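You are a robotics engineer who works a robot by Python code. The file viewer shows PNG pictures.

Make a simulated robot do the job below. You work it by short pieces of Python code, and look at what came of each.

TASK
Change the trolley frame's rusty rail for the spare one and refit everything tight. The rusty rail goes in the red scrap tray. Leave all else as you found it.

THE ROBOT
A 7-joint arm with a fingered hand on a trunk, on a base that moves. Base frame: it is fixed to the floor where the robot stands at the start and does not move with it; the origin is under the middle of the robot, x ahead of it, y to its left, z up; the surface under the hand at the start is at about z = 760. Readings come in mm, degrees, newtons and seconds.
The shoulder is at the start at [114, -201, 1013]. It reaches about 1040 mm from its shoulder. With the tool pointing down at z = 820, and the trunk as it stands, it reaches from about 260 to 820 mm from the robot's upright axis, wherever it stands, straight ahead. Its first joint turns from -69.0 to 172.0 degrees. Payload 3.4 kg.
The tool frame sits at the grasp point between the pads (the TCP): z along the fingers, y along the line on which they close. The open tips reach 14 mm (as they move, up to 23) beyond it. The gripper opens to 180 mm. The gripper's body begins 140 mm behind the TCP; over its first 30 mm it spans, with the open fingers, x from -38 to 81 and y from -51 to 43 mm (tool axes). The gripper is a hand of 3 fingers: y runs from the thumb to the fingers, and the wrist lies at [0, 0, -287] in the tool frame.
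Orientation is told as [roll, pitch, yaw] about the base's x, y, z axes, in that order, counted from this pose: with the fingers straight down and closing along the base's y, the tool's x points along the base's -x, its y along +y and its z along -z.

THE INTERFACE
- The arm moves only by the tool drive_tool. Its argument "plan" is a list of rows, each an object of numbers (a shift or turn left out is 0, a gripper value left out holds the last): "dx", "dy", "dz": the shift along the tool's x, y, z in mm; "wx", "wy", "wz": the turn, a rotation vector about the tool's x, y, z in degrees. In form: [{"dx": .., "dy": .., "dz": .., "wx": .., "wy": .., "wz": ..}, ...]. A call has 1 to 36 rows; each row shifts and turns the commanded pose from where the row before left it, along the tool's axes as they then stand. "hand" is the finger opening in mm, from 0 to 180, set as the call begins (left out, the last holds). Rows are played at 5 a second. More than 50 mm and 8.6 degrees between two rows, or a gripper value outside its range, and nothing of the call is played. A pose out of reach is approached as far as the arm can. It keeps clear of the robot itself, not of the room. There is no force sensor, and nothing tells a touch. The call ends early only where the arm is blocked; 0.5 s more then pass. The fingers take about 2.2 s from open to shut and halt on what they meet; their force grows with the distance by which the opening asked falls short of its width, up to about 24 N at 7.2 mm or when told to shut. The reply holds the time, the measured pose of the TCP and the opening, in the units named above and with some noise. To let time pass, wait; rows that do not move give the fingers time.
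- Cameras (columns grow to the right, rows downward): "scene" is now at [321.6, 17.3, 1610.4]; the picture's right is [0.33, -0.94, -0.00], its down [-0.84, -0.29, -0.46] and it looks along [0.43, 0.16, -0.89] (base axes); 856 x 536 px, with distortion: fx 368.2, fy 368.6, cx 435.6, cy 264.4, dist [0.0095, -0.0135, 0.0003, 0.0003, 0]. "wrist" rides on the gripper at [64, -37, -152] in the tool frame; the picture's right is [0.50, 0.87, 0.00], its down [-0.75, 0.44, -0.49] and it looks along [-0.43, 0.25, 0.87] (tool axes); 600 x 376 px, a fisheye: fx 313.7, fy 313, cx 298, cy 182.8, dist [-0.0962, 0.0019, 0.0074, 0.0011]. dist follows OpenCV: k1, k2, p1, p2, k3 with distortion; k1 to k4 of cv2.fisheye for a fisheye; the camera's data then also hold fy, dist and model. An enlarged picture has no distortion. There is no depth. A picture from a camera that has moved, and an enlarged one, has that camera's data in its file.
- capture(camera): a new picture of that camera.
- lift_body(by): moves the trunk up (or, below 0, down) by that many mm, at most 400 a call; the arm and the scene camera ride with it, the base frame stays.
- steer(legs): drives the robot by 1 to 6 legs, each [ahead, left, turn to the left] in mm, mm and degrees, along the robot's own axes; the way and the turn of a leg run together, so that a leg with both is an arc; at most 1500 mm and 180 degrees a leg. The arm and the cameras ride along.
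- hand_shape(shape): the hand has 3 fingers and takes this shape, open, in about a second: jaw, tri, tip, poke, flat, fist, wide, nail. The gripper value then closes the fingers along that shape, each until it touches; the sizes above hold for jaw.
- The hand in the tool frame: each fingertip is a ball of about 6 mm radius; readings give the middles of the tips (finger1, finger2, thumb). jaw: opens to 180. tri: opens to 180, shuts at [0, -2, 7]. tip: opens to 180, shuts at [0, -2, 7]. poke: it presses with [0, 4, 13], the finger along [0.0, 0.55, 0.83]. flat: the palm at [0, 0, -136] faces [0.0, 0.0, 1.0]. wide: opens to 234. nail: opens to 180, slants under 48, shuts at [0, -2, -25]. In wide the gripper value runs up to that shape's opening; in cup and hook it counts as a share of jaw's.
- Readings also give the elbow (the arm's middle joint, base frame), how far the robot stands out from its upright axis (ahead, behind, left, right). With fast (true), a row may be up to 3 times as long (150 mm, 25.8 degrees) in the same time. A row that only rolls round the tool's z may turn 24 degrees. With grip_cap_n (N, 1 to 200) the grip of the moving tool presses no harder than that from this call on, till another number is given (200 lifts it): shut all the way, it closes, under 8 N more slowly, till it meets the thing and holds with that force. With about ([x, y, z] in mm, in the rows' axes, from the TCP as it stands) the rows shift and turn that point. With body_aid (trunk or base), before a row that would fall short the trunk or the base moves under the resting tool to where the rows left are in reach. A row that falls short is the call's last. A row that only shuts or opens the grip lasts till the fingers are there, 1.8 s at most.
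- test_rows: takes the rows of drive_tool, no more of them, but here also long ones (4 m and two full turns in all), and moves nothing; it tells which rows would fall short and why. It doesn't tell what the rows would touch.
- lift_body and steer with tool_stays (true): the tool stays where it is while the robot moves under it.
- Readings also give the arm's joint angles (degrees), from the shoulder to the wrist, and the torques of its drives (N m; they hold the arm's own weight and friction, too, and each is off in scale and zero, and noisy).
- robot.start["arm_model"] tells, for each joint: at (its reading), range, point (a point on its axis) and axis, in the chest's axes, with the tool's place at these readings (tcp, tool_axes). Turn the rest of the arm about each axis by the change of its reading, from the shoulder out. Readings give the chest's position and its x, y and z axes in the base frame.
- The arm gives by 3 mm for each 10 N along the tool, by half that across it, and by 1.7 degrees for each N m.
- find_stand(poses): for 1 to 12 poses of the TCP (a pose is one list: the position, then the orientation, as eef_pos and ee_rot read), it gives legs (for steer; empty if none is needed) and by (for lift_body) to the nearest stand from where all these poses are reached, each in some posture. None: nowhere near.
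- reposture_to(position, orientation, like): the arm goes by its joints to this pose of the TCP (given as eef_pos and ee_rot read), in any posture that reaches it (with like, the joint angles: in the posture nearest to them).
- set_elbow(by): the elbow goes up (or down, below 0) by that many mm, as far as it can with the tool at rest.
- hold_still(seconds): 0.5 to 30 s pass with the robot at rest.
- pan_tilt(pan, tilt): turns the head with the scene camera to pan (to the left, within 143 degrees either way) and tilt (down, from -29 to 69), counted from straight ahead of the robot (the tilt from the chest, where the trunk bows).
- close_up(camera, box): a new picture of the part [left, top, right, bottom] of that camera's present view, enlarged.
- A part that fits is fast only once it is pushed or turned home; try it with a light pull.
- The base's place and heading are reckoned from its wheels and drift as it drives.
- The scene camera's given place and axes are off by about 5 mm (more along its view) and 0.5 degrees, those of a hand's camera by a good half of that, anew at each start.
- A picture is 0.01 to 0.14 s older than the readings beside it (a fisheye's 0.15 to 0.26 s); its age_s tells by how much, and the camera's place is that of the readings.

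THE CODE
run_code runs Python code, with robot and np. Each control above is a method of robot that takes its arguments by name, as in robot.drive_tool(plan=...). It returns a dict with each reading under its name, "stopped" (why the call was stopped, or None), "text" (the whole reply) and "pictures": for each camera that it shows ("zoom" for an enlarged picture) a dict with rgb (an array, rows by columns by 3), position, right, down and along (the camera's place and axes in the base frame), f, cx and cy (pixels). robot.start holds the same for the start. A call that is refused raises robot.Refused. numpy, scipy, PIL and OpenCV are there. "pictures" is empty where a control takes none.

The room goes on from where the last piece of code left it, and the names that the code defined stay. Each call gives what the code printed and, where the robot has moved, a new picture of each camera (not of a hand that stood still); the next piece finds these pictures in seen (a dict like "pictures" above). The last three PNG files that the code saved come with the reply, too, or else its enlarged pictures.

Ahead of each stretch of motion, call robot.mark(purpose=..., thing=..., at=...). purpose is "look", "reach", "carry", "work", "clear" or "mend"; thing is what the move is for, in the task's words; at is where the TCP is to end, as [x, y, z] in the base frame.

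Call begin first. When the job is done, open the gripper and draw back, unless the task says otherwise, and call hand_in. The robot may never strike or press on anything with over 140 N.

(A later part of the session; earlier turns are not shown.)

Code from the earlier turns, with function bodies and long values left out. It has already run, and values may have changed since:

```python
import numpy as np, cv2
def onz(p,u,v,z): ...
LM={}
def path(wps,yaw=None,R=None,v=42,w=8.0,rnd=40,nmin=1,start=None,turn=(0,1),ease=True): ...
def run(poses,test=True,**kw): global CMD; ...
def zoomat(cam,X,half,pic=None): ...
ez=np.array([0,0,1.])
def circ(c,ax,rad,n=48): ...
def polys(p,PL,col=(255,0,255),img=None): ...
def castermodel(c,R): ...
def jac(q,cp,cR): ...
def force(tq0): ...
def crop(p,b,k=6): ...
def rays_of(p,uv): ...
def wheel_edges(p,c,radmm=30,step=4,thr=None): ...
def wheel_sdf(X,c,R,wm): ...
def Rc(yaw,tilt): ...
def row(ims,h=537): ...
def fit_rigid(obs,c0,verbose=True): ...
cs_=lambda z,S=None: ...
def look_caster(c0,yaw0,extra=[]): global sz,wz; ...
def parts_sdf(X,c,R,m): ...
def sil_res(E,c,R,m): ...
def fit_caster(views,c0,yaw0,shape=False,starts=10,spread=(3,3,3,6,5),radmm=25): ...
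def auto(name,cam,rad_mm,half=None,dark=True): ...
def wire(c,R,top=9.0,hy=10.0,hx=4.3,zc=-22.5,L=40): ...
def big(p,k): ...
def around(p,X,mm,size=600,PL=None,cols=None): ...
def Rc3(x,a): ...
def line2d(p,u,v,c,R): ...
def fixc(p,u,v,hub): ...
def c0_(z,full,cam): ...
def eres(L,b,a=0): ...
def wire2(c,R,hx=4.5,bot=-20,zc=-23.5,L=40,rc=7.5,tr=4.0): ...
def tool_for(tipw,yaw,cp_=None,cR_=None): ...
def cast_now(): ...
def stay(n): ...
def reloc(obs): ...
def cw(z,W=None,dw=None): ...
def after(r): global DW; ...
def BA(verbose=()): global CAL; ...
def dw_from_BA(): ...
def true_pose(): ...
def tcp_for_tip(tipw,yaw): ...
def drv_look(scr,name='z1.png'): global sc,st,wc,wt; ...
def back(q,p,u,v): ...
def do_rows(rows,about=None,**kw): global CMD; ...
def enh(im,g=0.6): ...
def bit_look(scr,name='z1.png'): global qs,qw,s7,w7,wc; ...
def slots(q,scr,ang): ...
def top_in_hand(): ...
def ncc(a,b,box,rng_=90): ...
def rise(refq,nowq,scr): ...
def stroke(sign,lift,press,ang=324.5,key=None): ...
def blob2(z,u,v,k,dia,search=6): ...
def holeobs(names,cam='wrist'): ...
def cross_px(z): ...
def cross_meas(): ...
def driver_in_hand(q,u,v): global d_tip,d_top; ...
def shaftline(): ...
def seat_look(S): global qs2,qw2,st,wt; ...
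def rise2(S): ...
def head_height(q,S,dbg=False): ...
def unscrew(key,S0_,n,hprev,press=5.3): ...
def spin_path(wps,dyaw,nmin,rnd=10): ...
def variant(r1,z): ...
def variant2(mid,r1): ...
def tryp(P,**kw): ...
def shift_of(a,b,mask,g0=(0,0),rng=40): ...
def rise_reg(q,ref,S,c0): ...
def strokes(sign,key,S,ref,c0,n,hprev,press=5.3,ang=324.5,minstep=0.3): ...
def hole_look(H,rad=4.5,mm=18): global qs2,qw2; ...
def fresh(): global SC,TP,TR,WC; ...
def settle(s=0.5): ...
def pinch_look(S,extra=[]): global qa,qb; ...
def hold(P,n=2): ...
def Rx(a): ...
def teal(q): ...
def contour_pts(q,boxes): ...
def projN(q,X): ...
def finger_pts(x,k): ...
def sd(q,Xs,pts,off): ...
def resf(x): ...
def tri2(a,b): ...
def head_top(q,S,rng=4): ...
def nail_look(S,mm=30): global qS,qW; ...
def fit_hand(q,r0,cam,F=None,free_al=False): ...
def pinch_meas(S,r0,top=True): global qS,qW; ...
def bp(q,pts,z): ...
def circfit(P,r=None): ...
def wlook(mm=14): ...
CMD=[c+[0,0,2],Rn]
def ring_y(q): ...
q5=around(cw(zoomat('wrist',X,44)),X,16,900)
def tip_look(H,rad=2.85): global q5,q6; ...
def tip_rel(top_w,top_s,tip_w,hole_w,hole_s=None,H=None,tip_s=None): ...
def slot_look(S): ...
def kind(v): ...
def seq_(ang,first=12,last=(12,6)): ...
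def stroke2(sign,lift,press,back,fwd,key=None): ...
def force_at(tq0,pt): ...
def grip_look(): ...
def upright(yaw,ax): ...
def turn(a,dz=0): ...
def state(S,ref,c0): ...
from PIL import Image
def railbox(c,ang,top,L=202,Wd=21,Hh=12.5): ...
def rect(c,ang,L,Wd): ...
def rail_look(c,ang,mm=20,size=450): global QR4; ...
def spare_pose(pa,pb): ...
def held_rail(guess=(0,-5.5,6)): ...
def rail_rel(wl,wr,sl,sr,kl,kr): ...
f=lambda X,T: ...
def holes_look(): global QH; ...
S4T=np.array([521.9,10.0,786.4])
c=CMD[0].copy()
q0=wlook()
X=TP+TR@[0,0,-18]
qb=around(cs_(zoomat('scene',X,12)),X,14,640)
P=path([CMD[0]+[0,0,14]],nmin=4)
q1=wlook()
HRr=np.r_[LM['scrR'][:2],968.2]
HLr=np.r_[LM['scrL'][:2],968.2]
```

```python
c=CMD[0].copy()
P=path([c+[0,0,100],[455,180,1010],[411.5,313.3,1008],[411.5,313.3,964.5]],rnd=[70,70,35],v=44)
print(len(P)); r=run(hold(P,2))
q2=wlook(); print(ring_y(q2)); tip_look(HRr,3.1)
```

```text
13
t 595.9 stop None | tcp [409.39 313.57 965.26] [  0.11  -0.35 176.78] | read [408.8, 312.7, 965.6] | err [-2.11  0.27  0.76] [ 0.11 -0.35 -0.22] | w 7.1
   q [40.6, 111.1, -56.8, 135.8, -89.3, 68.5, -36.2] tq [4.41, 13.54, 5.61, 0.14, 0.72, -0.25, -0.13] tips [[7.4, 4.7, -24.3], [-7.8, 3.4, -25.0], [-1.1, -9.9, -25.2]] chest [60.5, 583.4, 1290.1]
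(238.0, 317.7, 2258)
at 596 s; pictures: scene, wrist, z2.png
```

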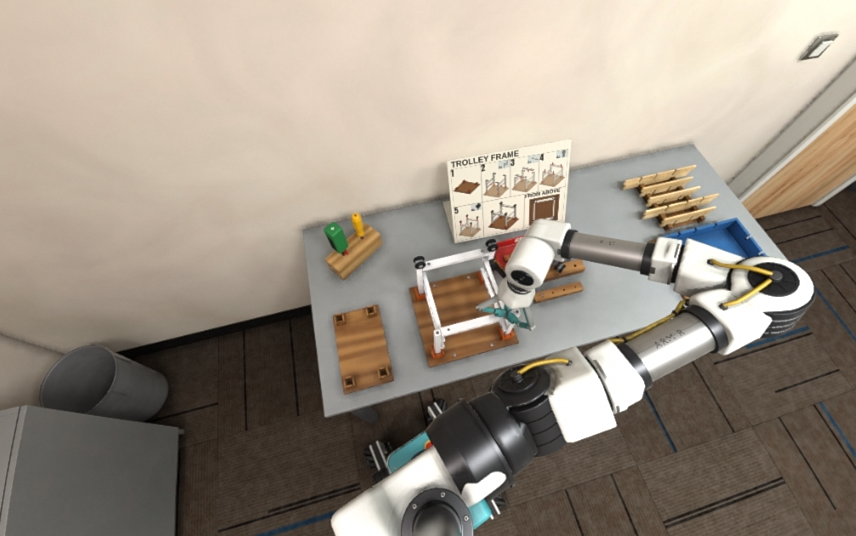

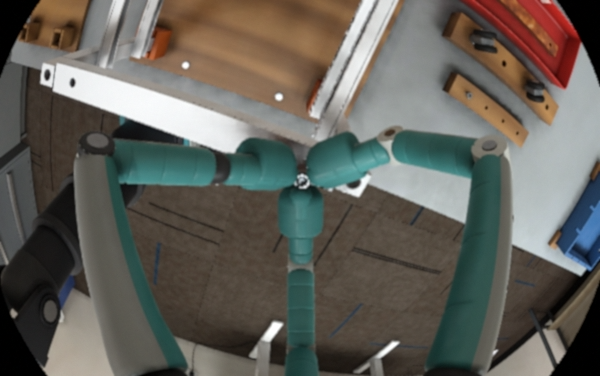

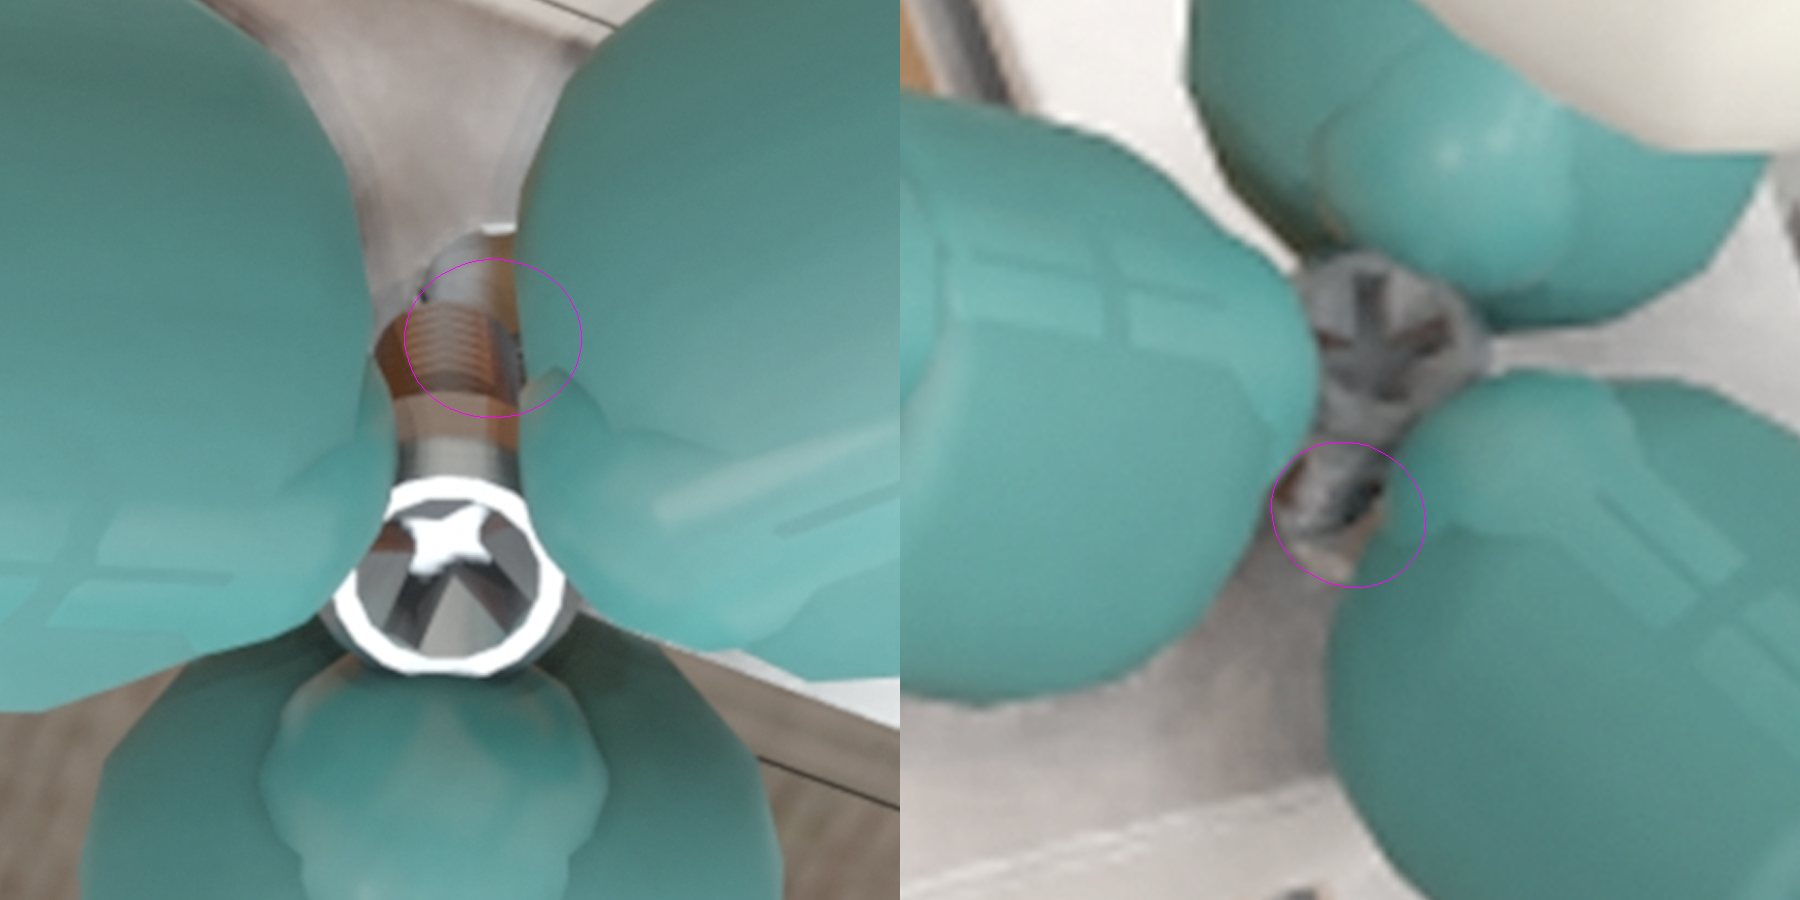

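```python
d=tip_rel((450,576),(488,335),(445,360),(510,305),H=HRr+[0.3,-0.4,0])
d2=tip_rel((450,576),(488,335),(445,360),(510,305),H=HRr+[0.3,-0.4,0],tip_s=(432,497))
print(onz(q5,510,305,968.2)-HRr)
```

```text
top [410.41 313.89 987.76] 0.26 hole [410.6  311.48 966.71] 0.24 tip-top [ -0.39   0.13 -15.8 ] tip-hole [-0.58  2.54  5.24]
top [410.41 313.89 987.76] 0.26 hole [410.6  311.48 966.71] 0.24 tip-top [ -0.74  -0.31 -16.49] tip-hole [-0.93  2.09  4.55]
[1.49 0.1  0.  ]
at 596 s; pictures: none, as the robot has not moved
```

```python
c=CMD[0].copy()
P=path([c+[0.9,-2.2,-1],c+[0.9,-2.2,-3]],nmin=3,rnd=1); r=run(hold(P,2)); tip_look(HRr,3.1)
```

```text
t 597.2 stop None | tcp [410.33 311.02 962.55] [  0.15  -0.22 176.79] | read [409.4, 310.3, 961.3] | err [-2.07 -0.08  1.05] [ 0.15 -0.22 -0.21] | w 7.2
   q [40.5, 111.2, -57.5, 135.6, -89.7, 67.8, -36.6] tq [4.42, 12.87, 5.7, 0.46, 0.84, -0.15, -0.08] tips [[7.4, 4.7, -24.3], [-8.4, 4.9, -25.4], [-1.1, -9.9, -25.2]] chest [60.5, 583.4, 1290.1]
at 597 s; pictures: scene, wrist, z2.png
```

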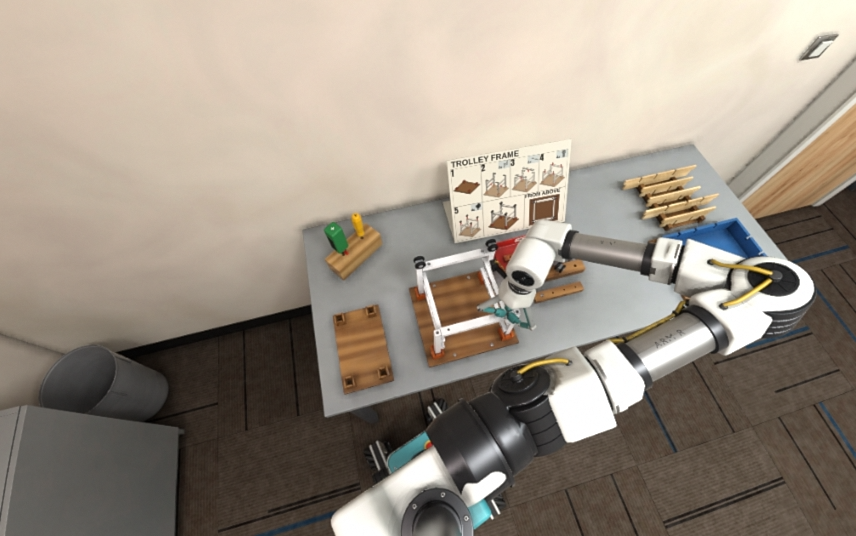

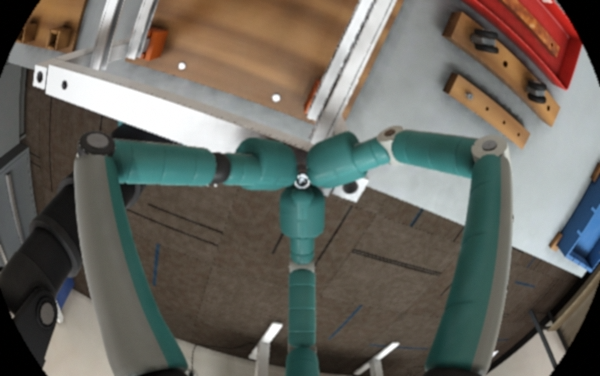

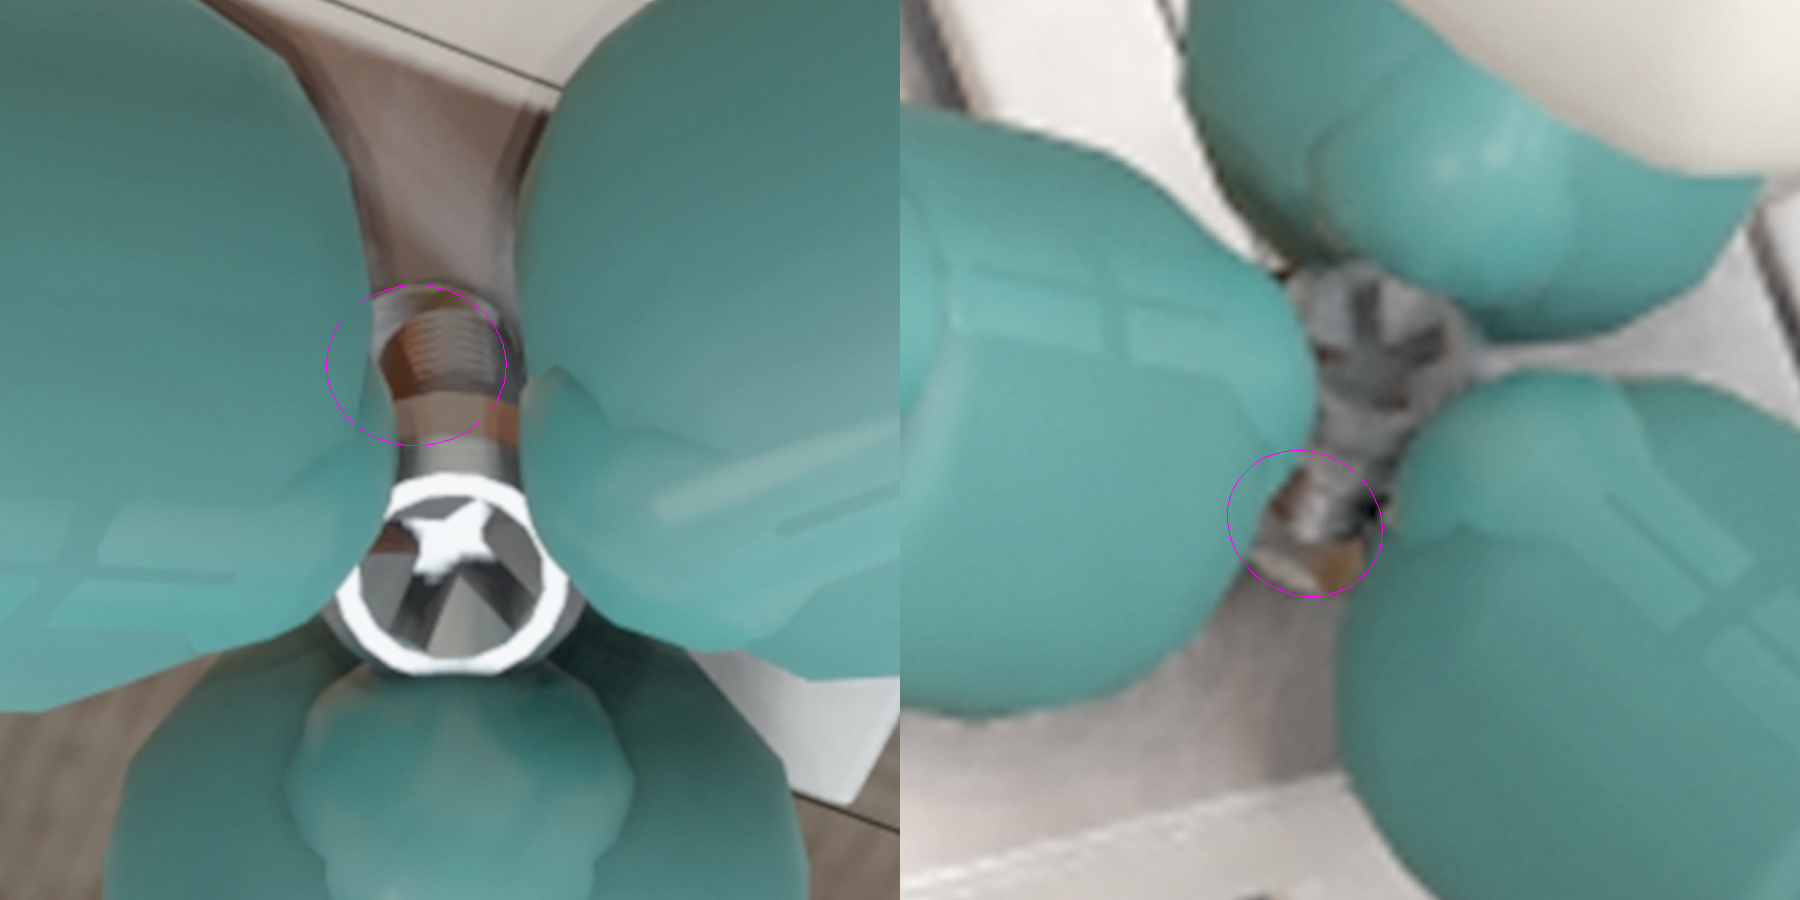

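```python
d=tip_rel((454,574),(483,345),(448,366),(425,362),hole_s=(412,523))
d2=tip_rel((454,574),(483,345),(448,366),(425,362),hole_s=(412,523),tip_s=(433,503))
```

```text
top [411.08 311.28 984.35] 0.07 hole [409.83 311.63 967.68] 0.04 tip-top [ -0.63  -0.18 -15.8 ] tip-hole [ 0.62 -0.53  0.87]
top [411.08 311.28 984.35] 0.07 hole [409.83 311.63 967.68] 0.04 tip-top [ -0.78  -0.42 -16.08] tip-hole [ 0.46 -0.78  0.58]
at 597 s; pictures: none, as the robot has not moved
```

```python
c=CMD[0].copy()
P=path([c+[-0.65,0.65,0]],nmin=1,ease=False); P+=path([c+[-0.9,0.6,-7.3]],nmin=5,start=P[-1]); r=run(hold(P,2)); tip_look(HRr,3.1); print(ring_y(wlook()))
```

```text
t 598.8 stop None | tcp [408.78 312.36 956.08] [  0.06  -0.3  176.73] | read [407.7, 309.8, 955.8] | err [-2.72  0.66  1.88] [ 0.06 -0.3  -0.27] | w 7.3
   q [40.0, 110.7, -58.1, 135.5, -90.7, 67.2, -36.0] tq [4.46, 13.25, 5.87, 0.48, 0.77, -0.17, -0.07] tips [[7.4, 4.7, -24.3], [-8.4, 4.4, -24.6], [-1.1, -9.9, -25.2]] chest [60.5, 583.4, 1290.1]
(237.0, 320.8, 2293)
at 599 s; pictures: scene, wrist, z2.png
```

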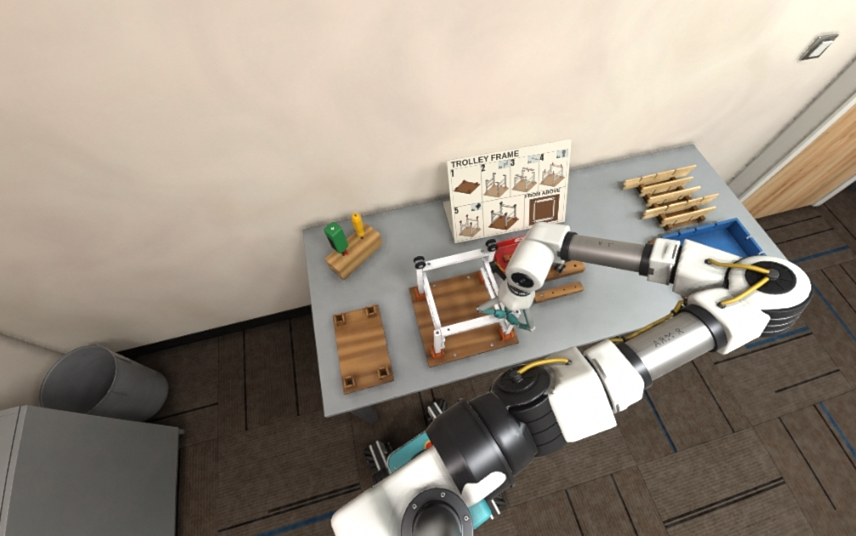

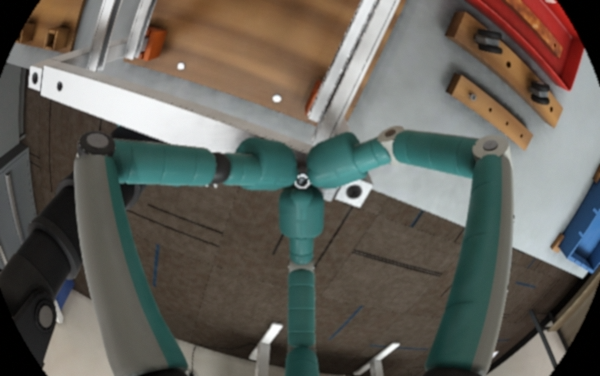

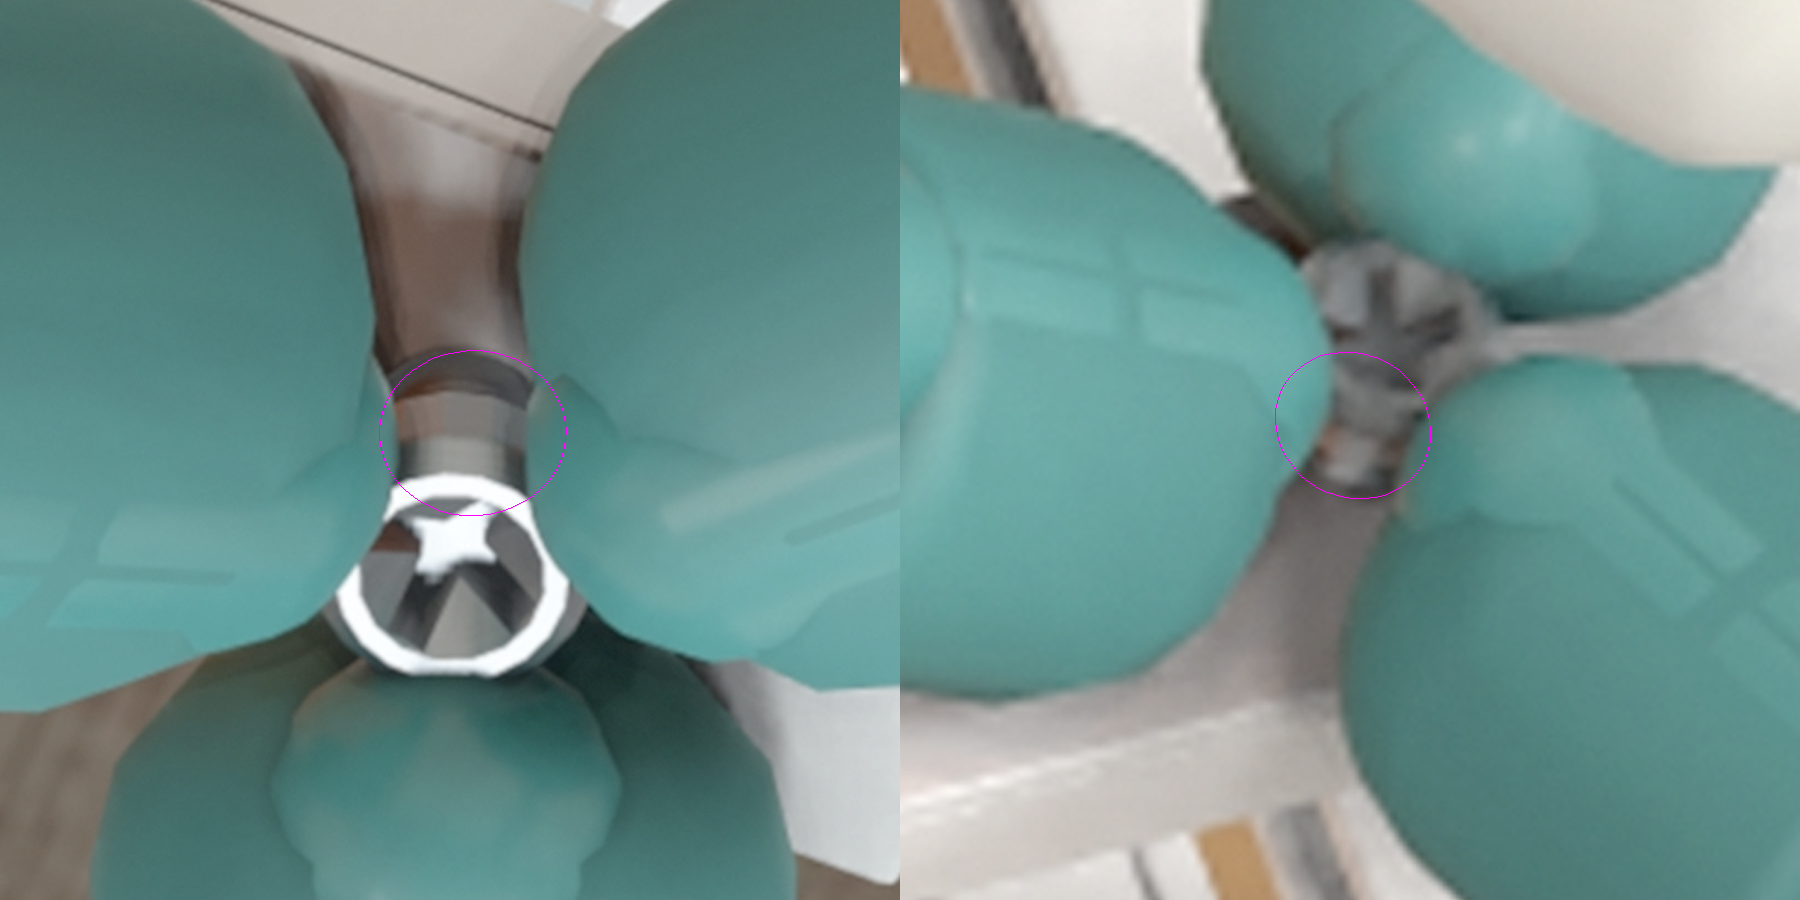

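```python
robot.mark(purpose='work',thing='right rail screw',at=[float(x) for x in CMD[0]+[0,0,-2.2]])
ABN=[0.4,-0.3,0]
rows=[dict(dz=.9),dict(dz=.7,wz=6)]+[dict(wz=w,dz=d) for w,d in zip((14,20,22,22,18,12,6),(.3,.1,.1,.1,0,0,0))]+[dict(dz=0)]
r=do_rows(rows,about=ABN); after(r); tip_look(HRr,3.1); print(ring_y(wlook()))
```

```text
t 602.0 stop None | tcp [410.13 312.12 952.81] [ 0.04  0.01 56.87] | read [408.7, 310.5, 953.6] | err [-1.75 -0.36  0.81] [ 0.04  0.01 -0.13] | w 7.8
   q [41.7, 109.9, -60.2, 135.4, -92.0, 67.2, 84.3] tq [4.01, 12.4, 5.16, 0.38, 0.59, -0.17, -0.05] tips [[7.4, 4.7, -24.3], [-7.7, 4.9, -25.9], [0.2, -8.8, -26.1]] chest [60.1, 583.2, 1293.4]
(322.9, 328.2, 50)
at 602 s; pictures: scene, wrist, z2.png
```

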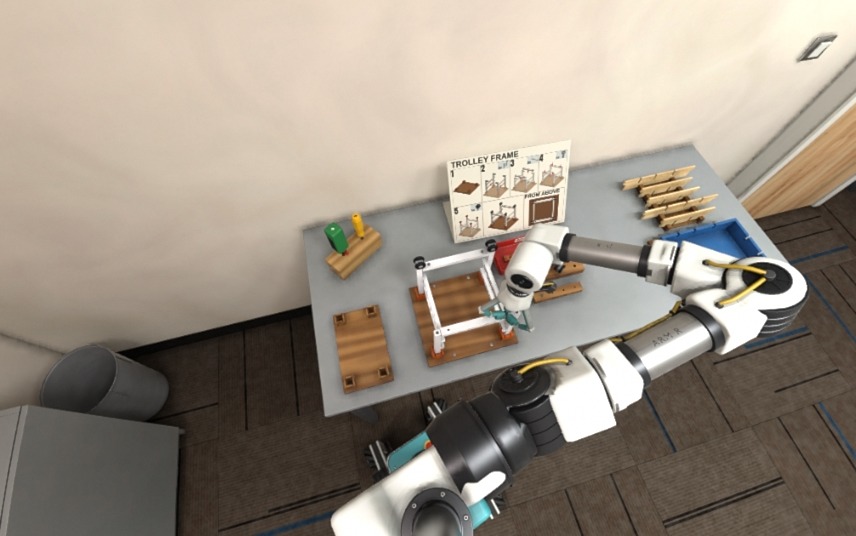

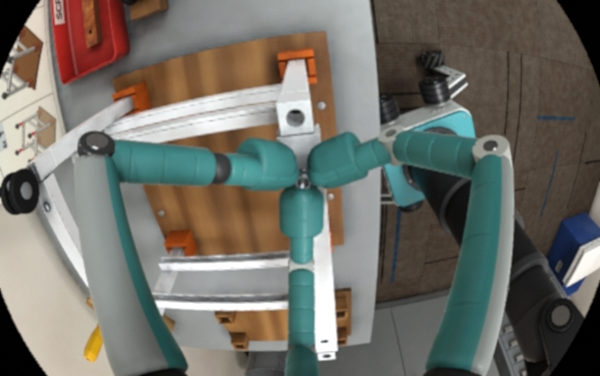

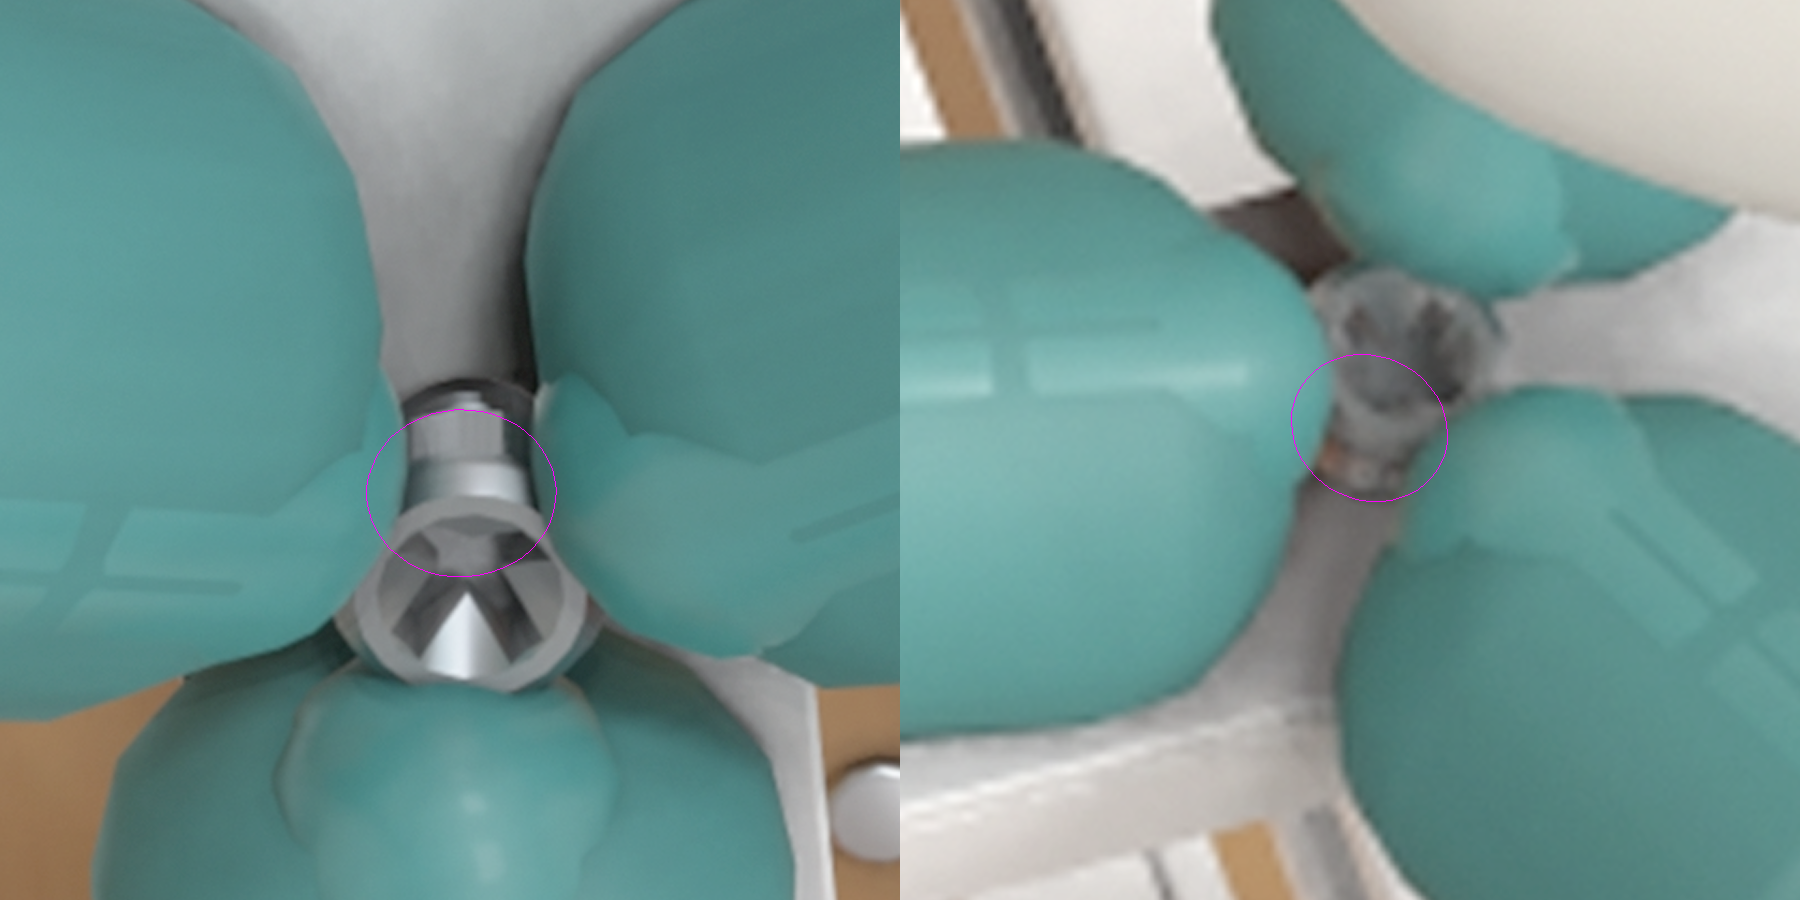

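```python
robot.mark(purpose='clear',thing='right rail screw',at=[412,312,1000])
c=CMD[0].copy(); Rr=CMD[1].copy()
r=run([(c+[0,0,0.4],Rr),(c+[0,0,1.0],Rr)],hand=16,grip_cap_n=200)
S1T=np.array([513.4,129.6,786.4])
robot.mark(purpose='reach',thing='left rail screw',at=[515.8,131.6,762])
P=path([c+[0,0,52],[490,160,1000],[515.8,131.6,890],[515.8,131.6,776]],yaw=177,rnd=[32,70,50],v=44,turn=(0.04,.85),w=8.4)
print(len(P)); r=run(hold(P,2))
d=pinch_meas(S1T,14.0)
ims=[]
for Hh in (HLr,HRr):
    q=around(cs_(zoomat('scene',Hh,14)),Hh+[0,0,4],18,800); ims.append(polys(q,[circ(Hh+[.3,-.4,0],ez,3.1),circ(Hh+[.3,-.4,8],ez,3.1)],img=q['rgb'].copy()))
Image.fromarray(np.hstack(ims)).save('z2.png')
```

```text
t 603.3 stop None | tcp [409.94 312.25 952.52] [ 0.07  0.02 56.87] | read [408.4, 310.6, 953.3] | err [-1.94 -0.23 -0.48] [ 0.07  0.02 -0.13] | w 16.6
   q [41.7, 109.8, -60.3, 135.4, -92.1, 67.2, 84.3] tq [5.23, 13.48, 5.86, 0.94, 0.61, -0.08, -0.04] tips [[12.0, 8.1, -24.8], [-10.5, 6.2, -25.0], [-0.5, -13.3, -25.6]] chest [60.1, 583.2, 1293.4]
20
t 608.0 stop None | tcp [513.38 130.78 776.29] [  0.15   0.   176.72] | read [511.9, 130.1, 776.0] | err [-2.42 -0.82  0.29] [ 0.15  0.   -0.28] | w 15.0
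   q [43.3, 99.2, -86.6, 94.0, -85.0, 45.9, -72.7] tq [5.8, 16.13, 5.82, 0.07, 0.54, -0.23, -0.07] tips [[12.6, 6.7, -24.7], [-12.6, 6.4, -23.7], [0.6, -13.0, -24.4]] chest [62.2, 581.4, 1289.5]
fit [ 0.34 -2.92 13.88 73.02] [-0.22  0.75 14.6  85.2 ] | balls [514.24 130.32 797.42] 0.61 | top [512.89 130.25 785.88] 0.71 | balls-top [ 1.36  0.07 11.54]
at 608 s; pictures: scene, wrist, z1.png, z2.png
```

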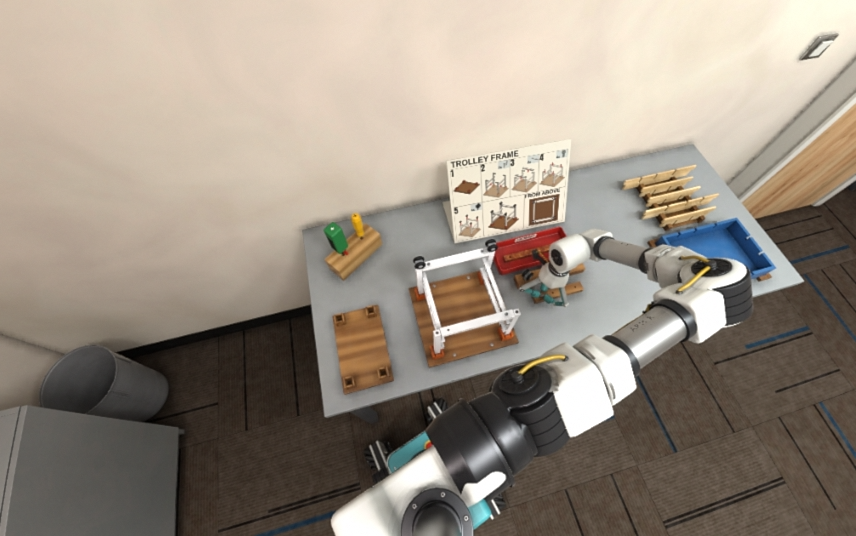

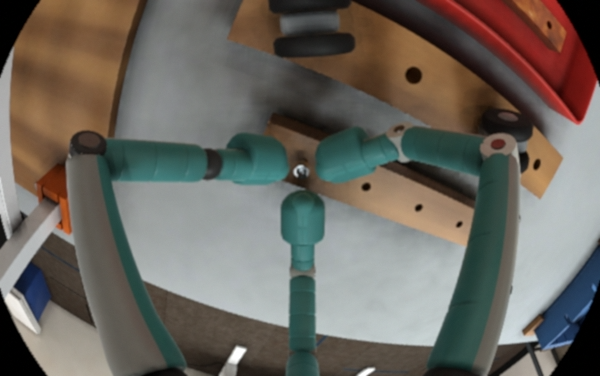

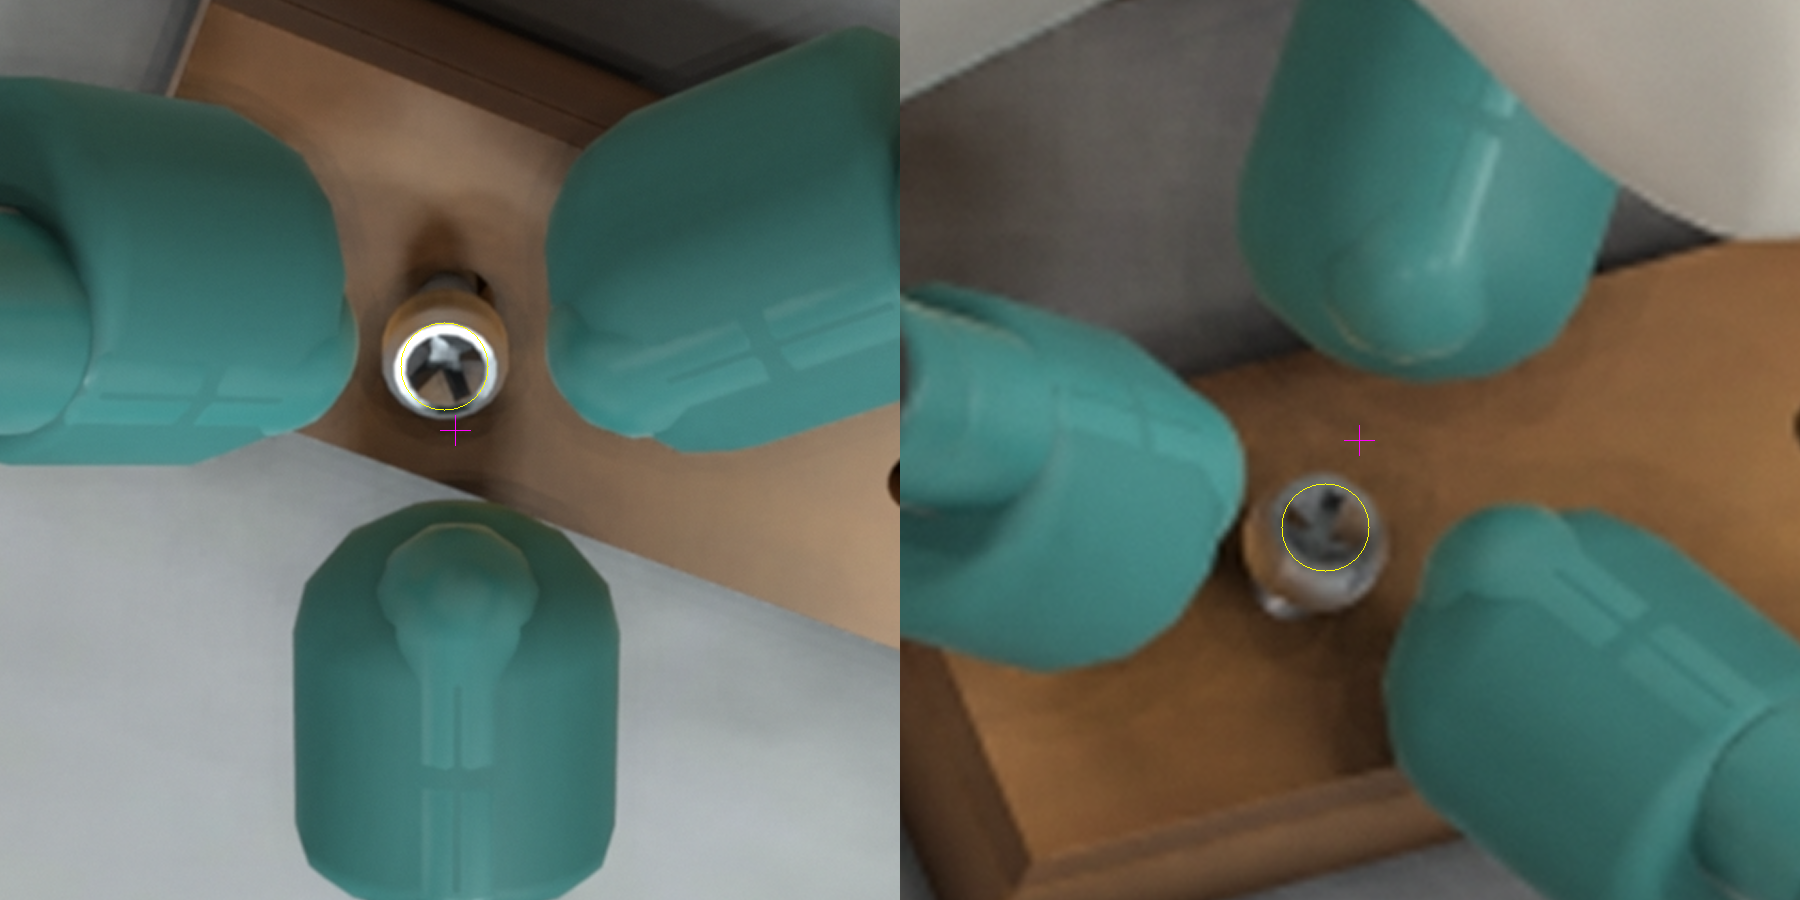

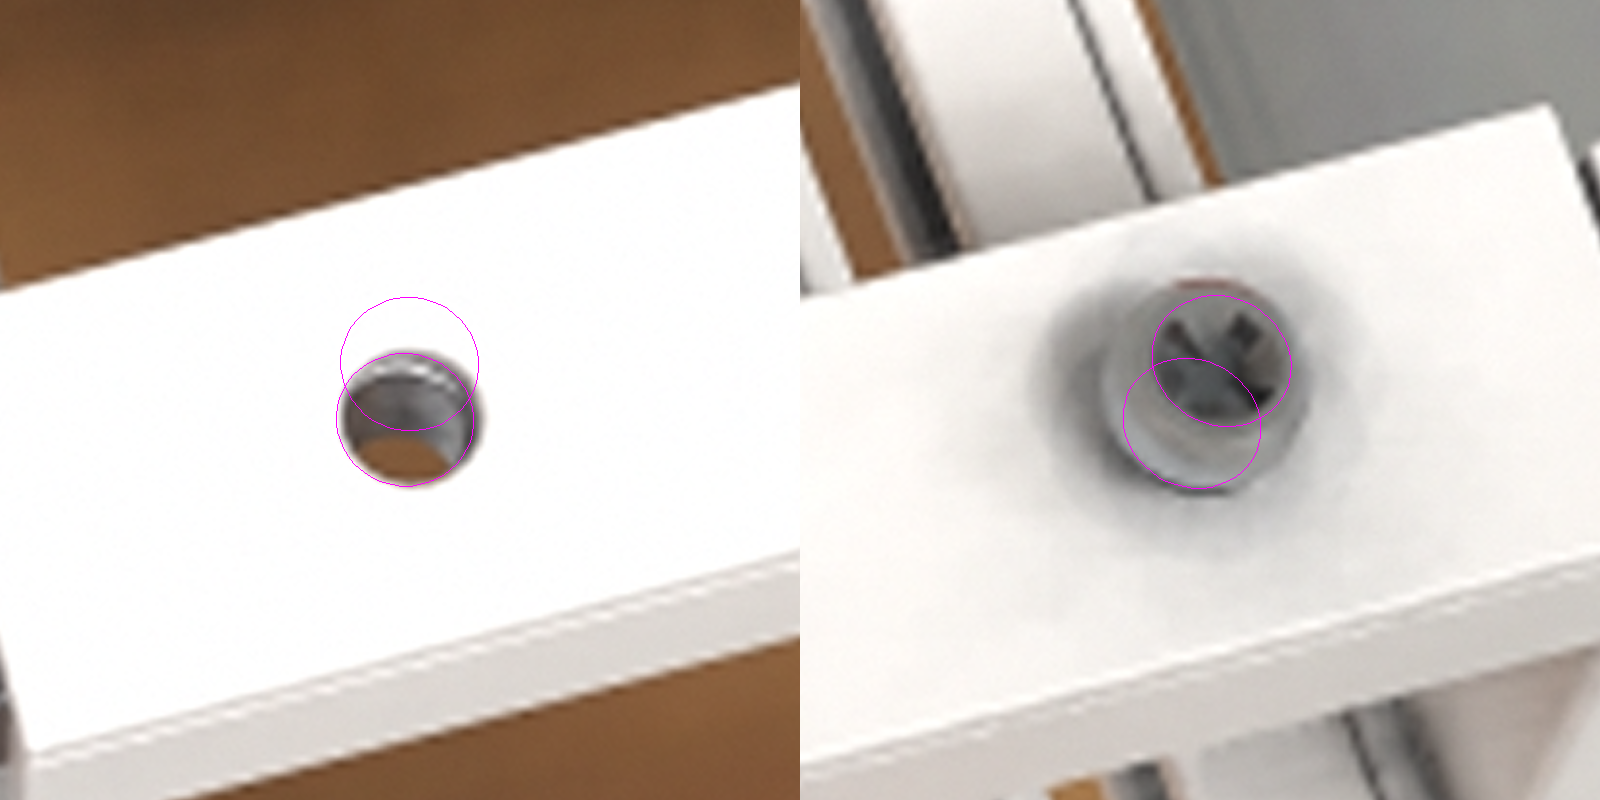

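```python
c=CMD[0].copy()
P=path([c+[-0.85,-0.85,-6],c+[-0.85,-0.85,-14.2]],nmin=4,rnd=4); r=run(hold(P,2))
d=pinch_meas(S1T,13.9)
```

```text
t 609.2 stop None | tcp [513.93 129.31 761.94] [  0.07   0.01 176.78] | read [511.5, 128.2, 762.7] | err [-1.02 -1.44  0.14] [ 0.07  0.01 -0.22] | w 15.1
   q [42.5, 97.8, -87.4, 92.6, -84.9, 44.4, -72.9] tq [5.93, 17.01, 5.62, -0.05, 0.47, -0.17, -0.07] tips [[12.6, 6.7, -24.7], [-12.6, 6.4, -23.7], [0.3, -13.5, -24.9]] chest [62.1, 581.6, 1289.5]
fit [ 0.29 -2.82 14.01 73.01] [-0.89  1.9  14.46 81.63] | balls [514.17 128.94 781.79] 0.14 | top [513.29 129.1  784.79] 0.04 | balls-top [ 0.88 -0.16 -3.01]
at 609 s; pictures: scene, wrist, z1.png
```

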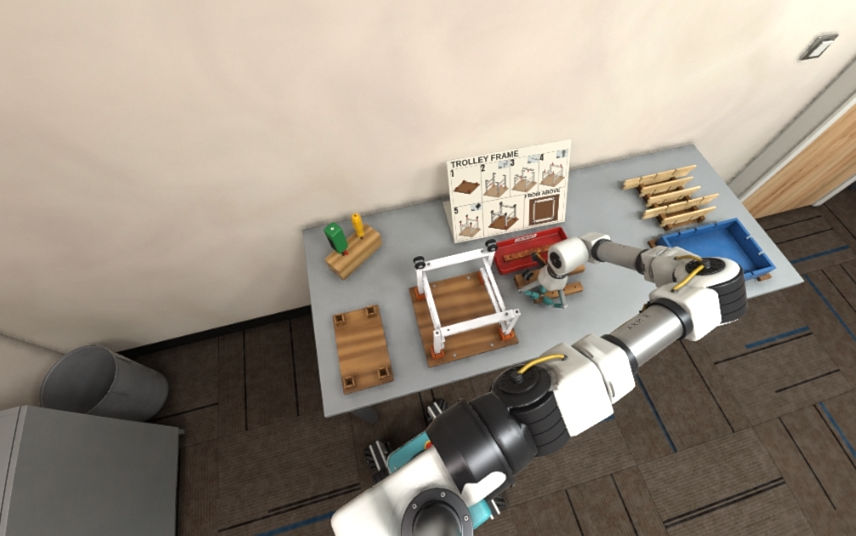

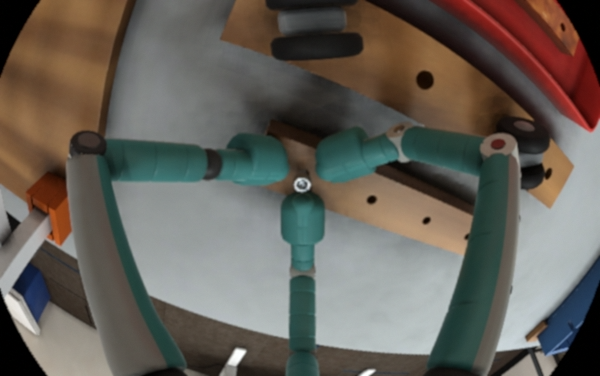

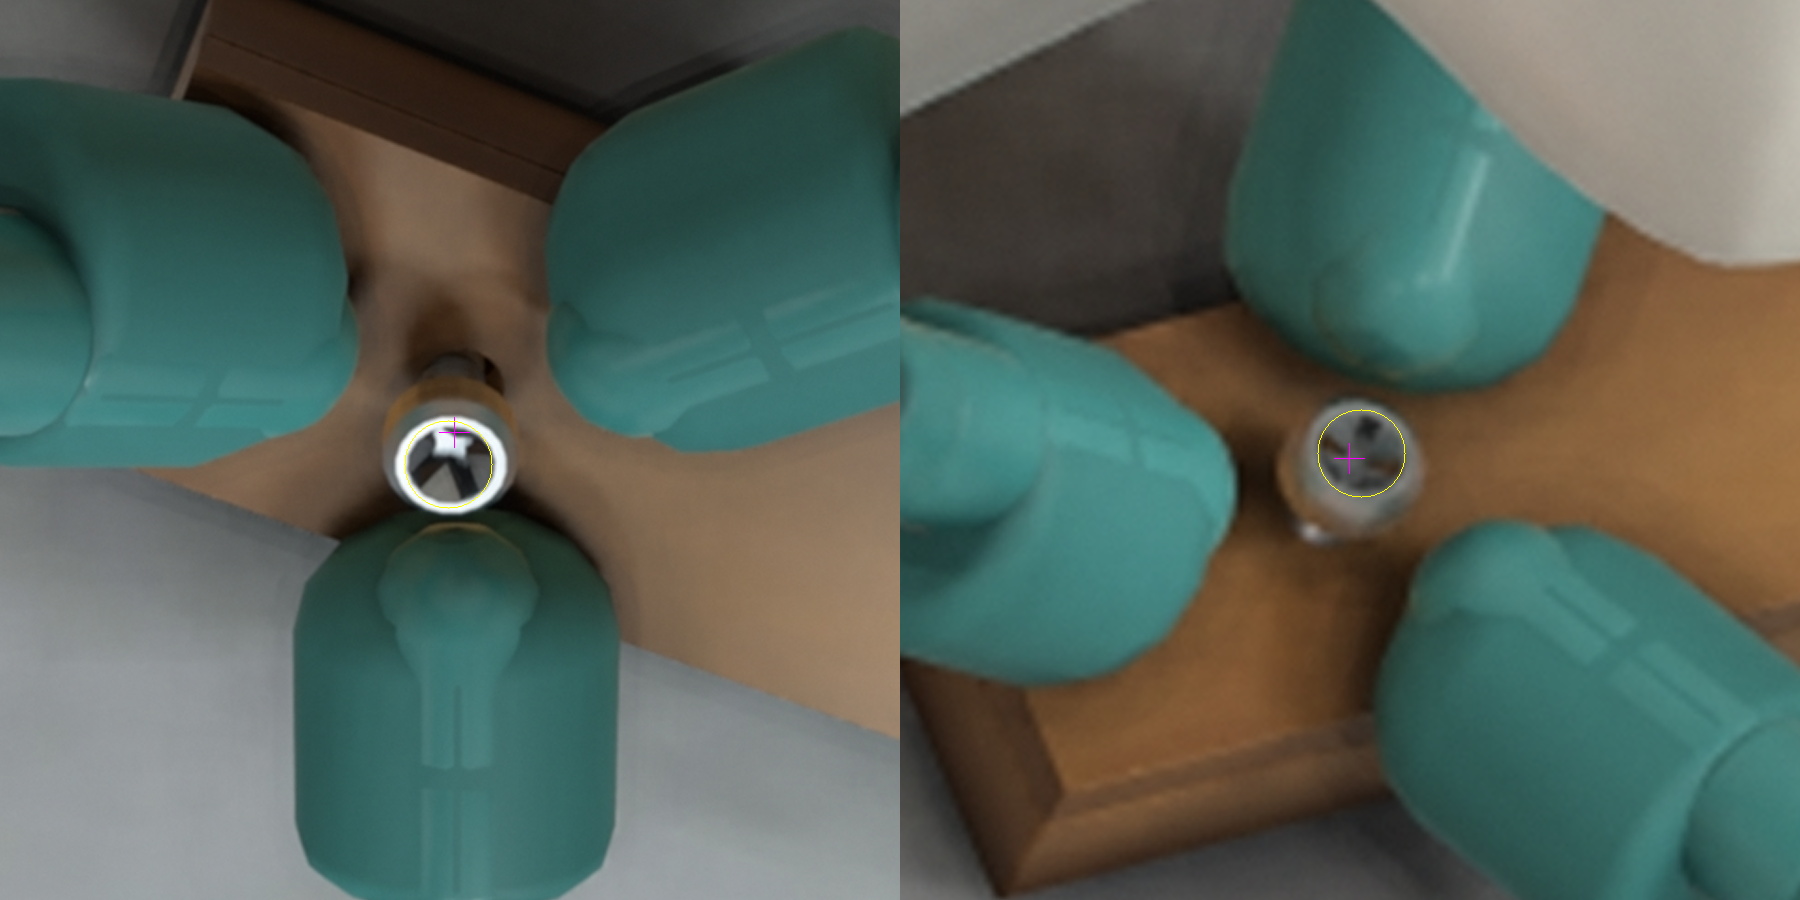

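```python
c=CMD[0].copy()
P=path([c+[-0.3,0,0.3]],nmin=1,ease=False); r=run(hold(P,6),hand=0,grip_cap_n=2)
q0=wlook(); print(ring_y(q0))
robot.mark(purpose='carry',thing='left rail screw',at=[400,473,952])
ry=ring_y(q0)
if ry and 235<ry[0]<285:
    P=path([CMD[0]+[-0.5,-0.6,14]],nmin=4); r=run(hold(P,1))
q1=wlook(); print(ring_y(q1)); Image.fromarray(np.hstack([q0['rgb'],q1['rgb']])).save('z1.png')
```

```text
t 611.4 stop None | tcp [513.43 129.8  761.44] [  0.08   0.01 176.78] | read [512.3, 129.8, 761.8] | err [-1.22 -0.95 -0.66] [ 0.08  0.01 -0.22] | w 6.5
   q [42.5, 97.8, -87.5, 92.7, -85.1, 44.3, -72.8] tq [6.44, 17.05, 5.66, 0.05, 0.6, -0.13, -0.09] tips [[7.9, 3.6, -25.1], [-7.6, 5.0, -25.6], [-0.1, -10.0, -24.7]] chest [62.2, 581.4, 1289.5]
(274.0, 317.4, 2298)
t 612.6 stop None | tcp [510.89 130.15 774.25] [  0.07  -0.   176.75] | read [510.9, 129.7, 774.6] | err [-3.26 -0.   -1.85] [ 0.07 -0.   -0.25] | w 6.2
   q [42.7, 99.3, -86.5, 94.1, -85.0, 45.5, -72.7] tq [6.73, 17.33, 6.16, 0.23, 0.72, -0.07, -0.08] tips [[7.9, 3.6, -25.1], [-9.9, 5.0, -23.8], [-0.1, -10.0, -24.7]] chest [62.2, 581.5, 1289.5]
(283.0, 312.3, 1697)
at 613 s; pictures: scene, wrist, z1.png
```

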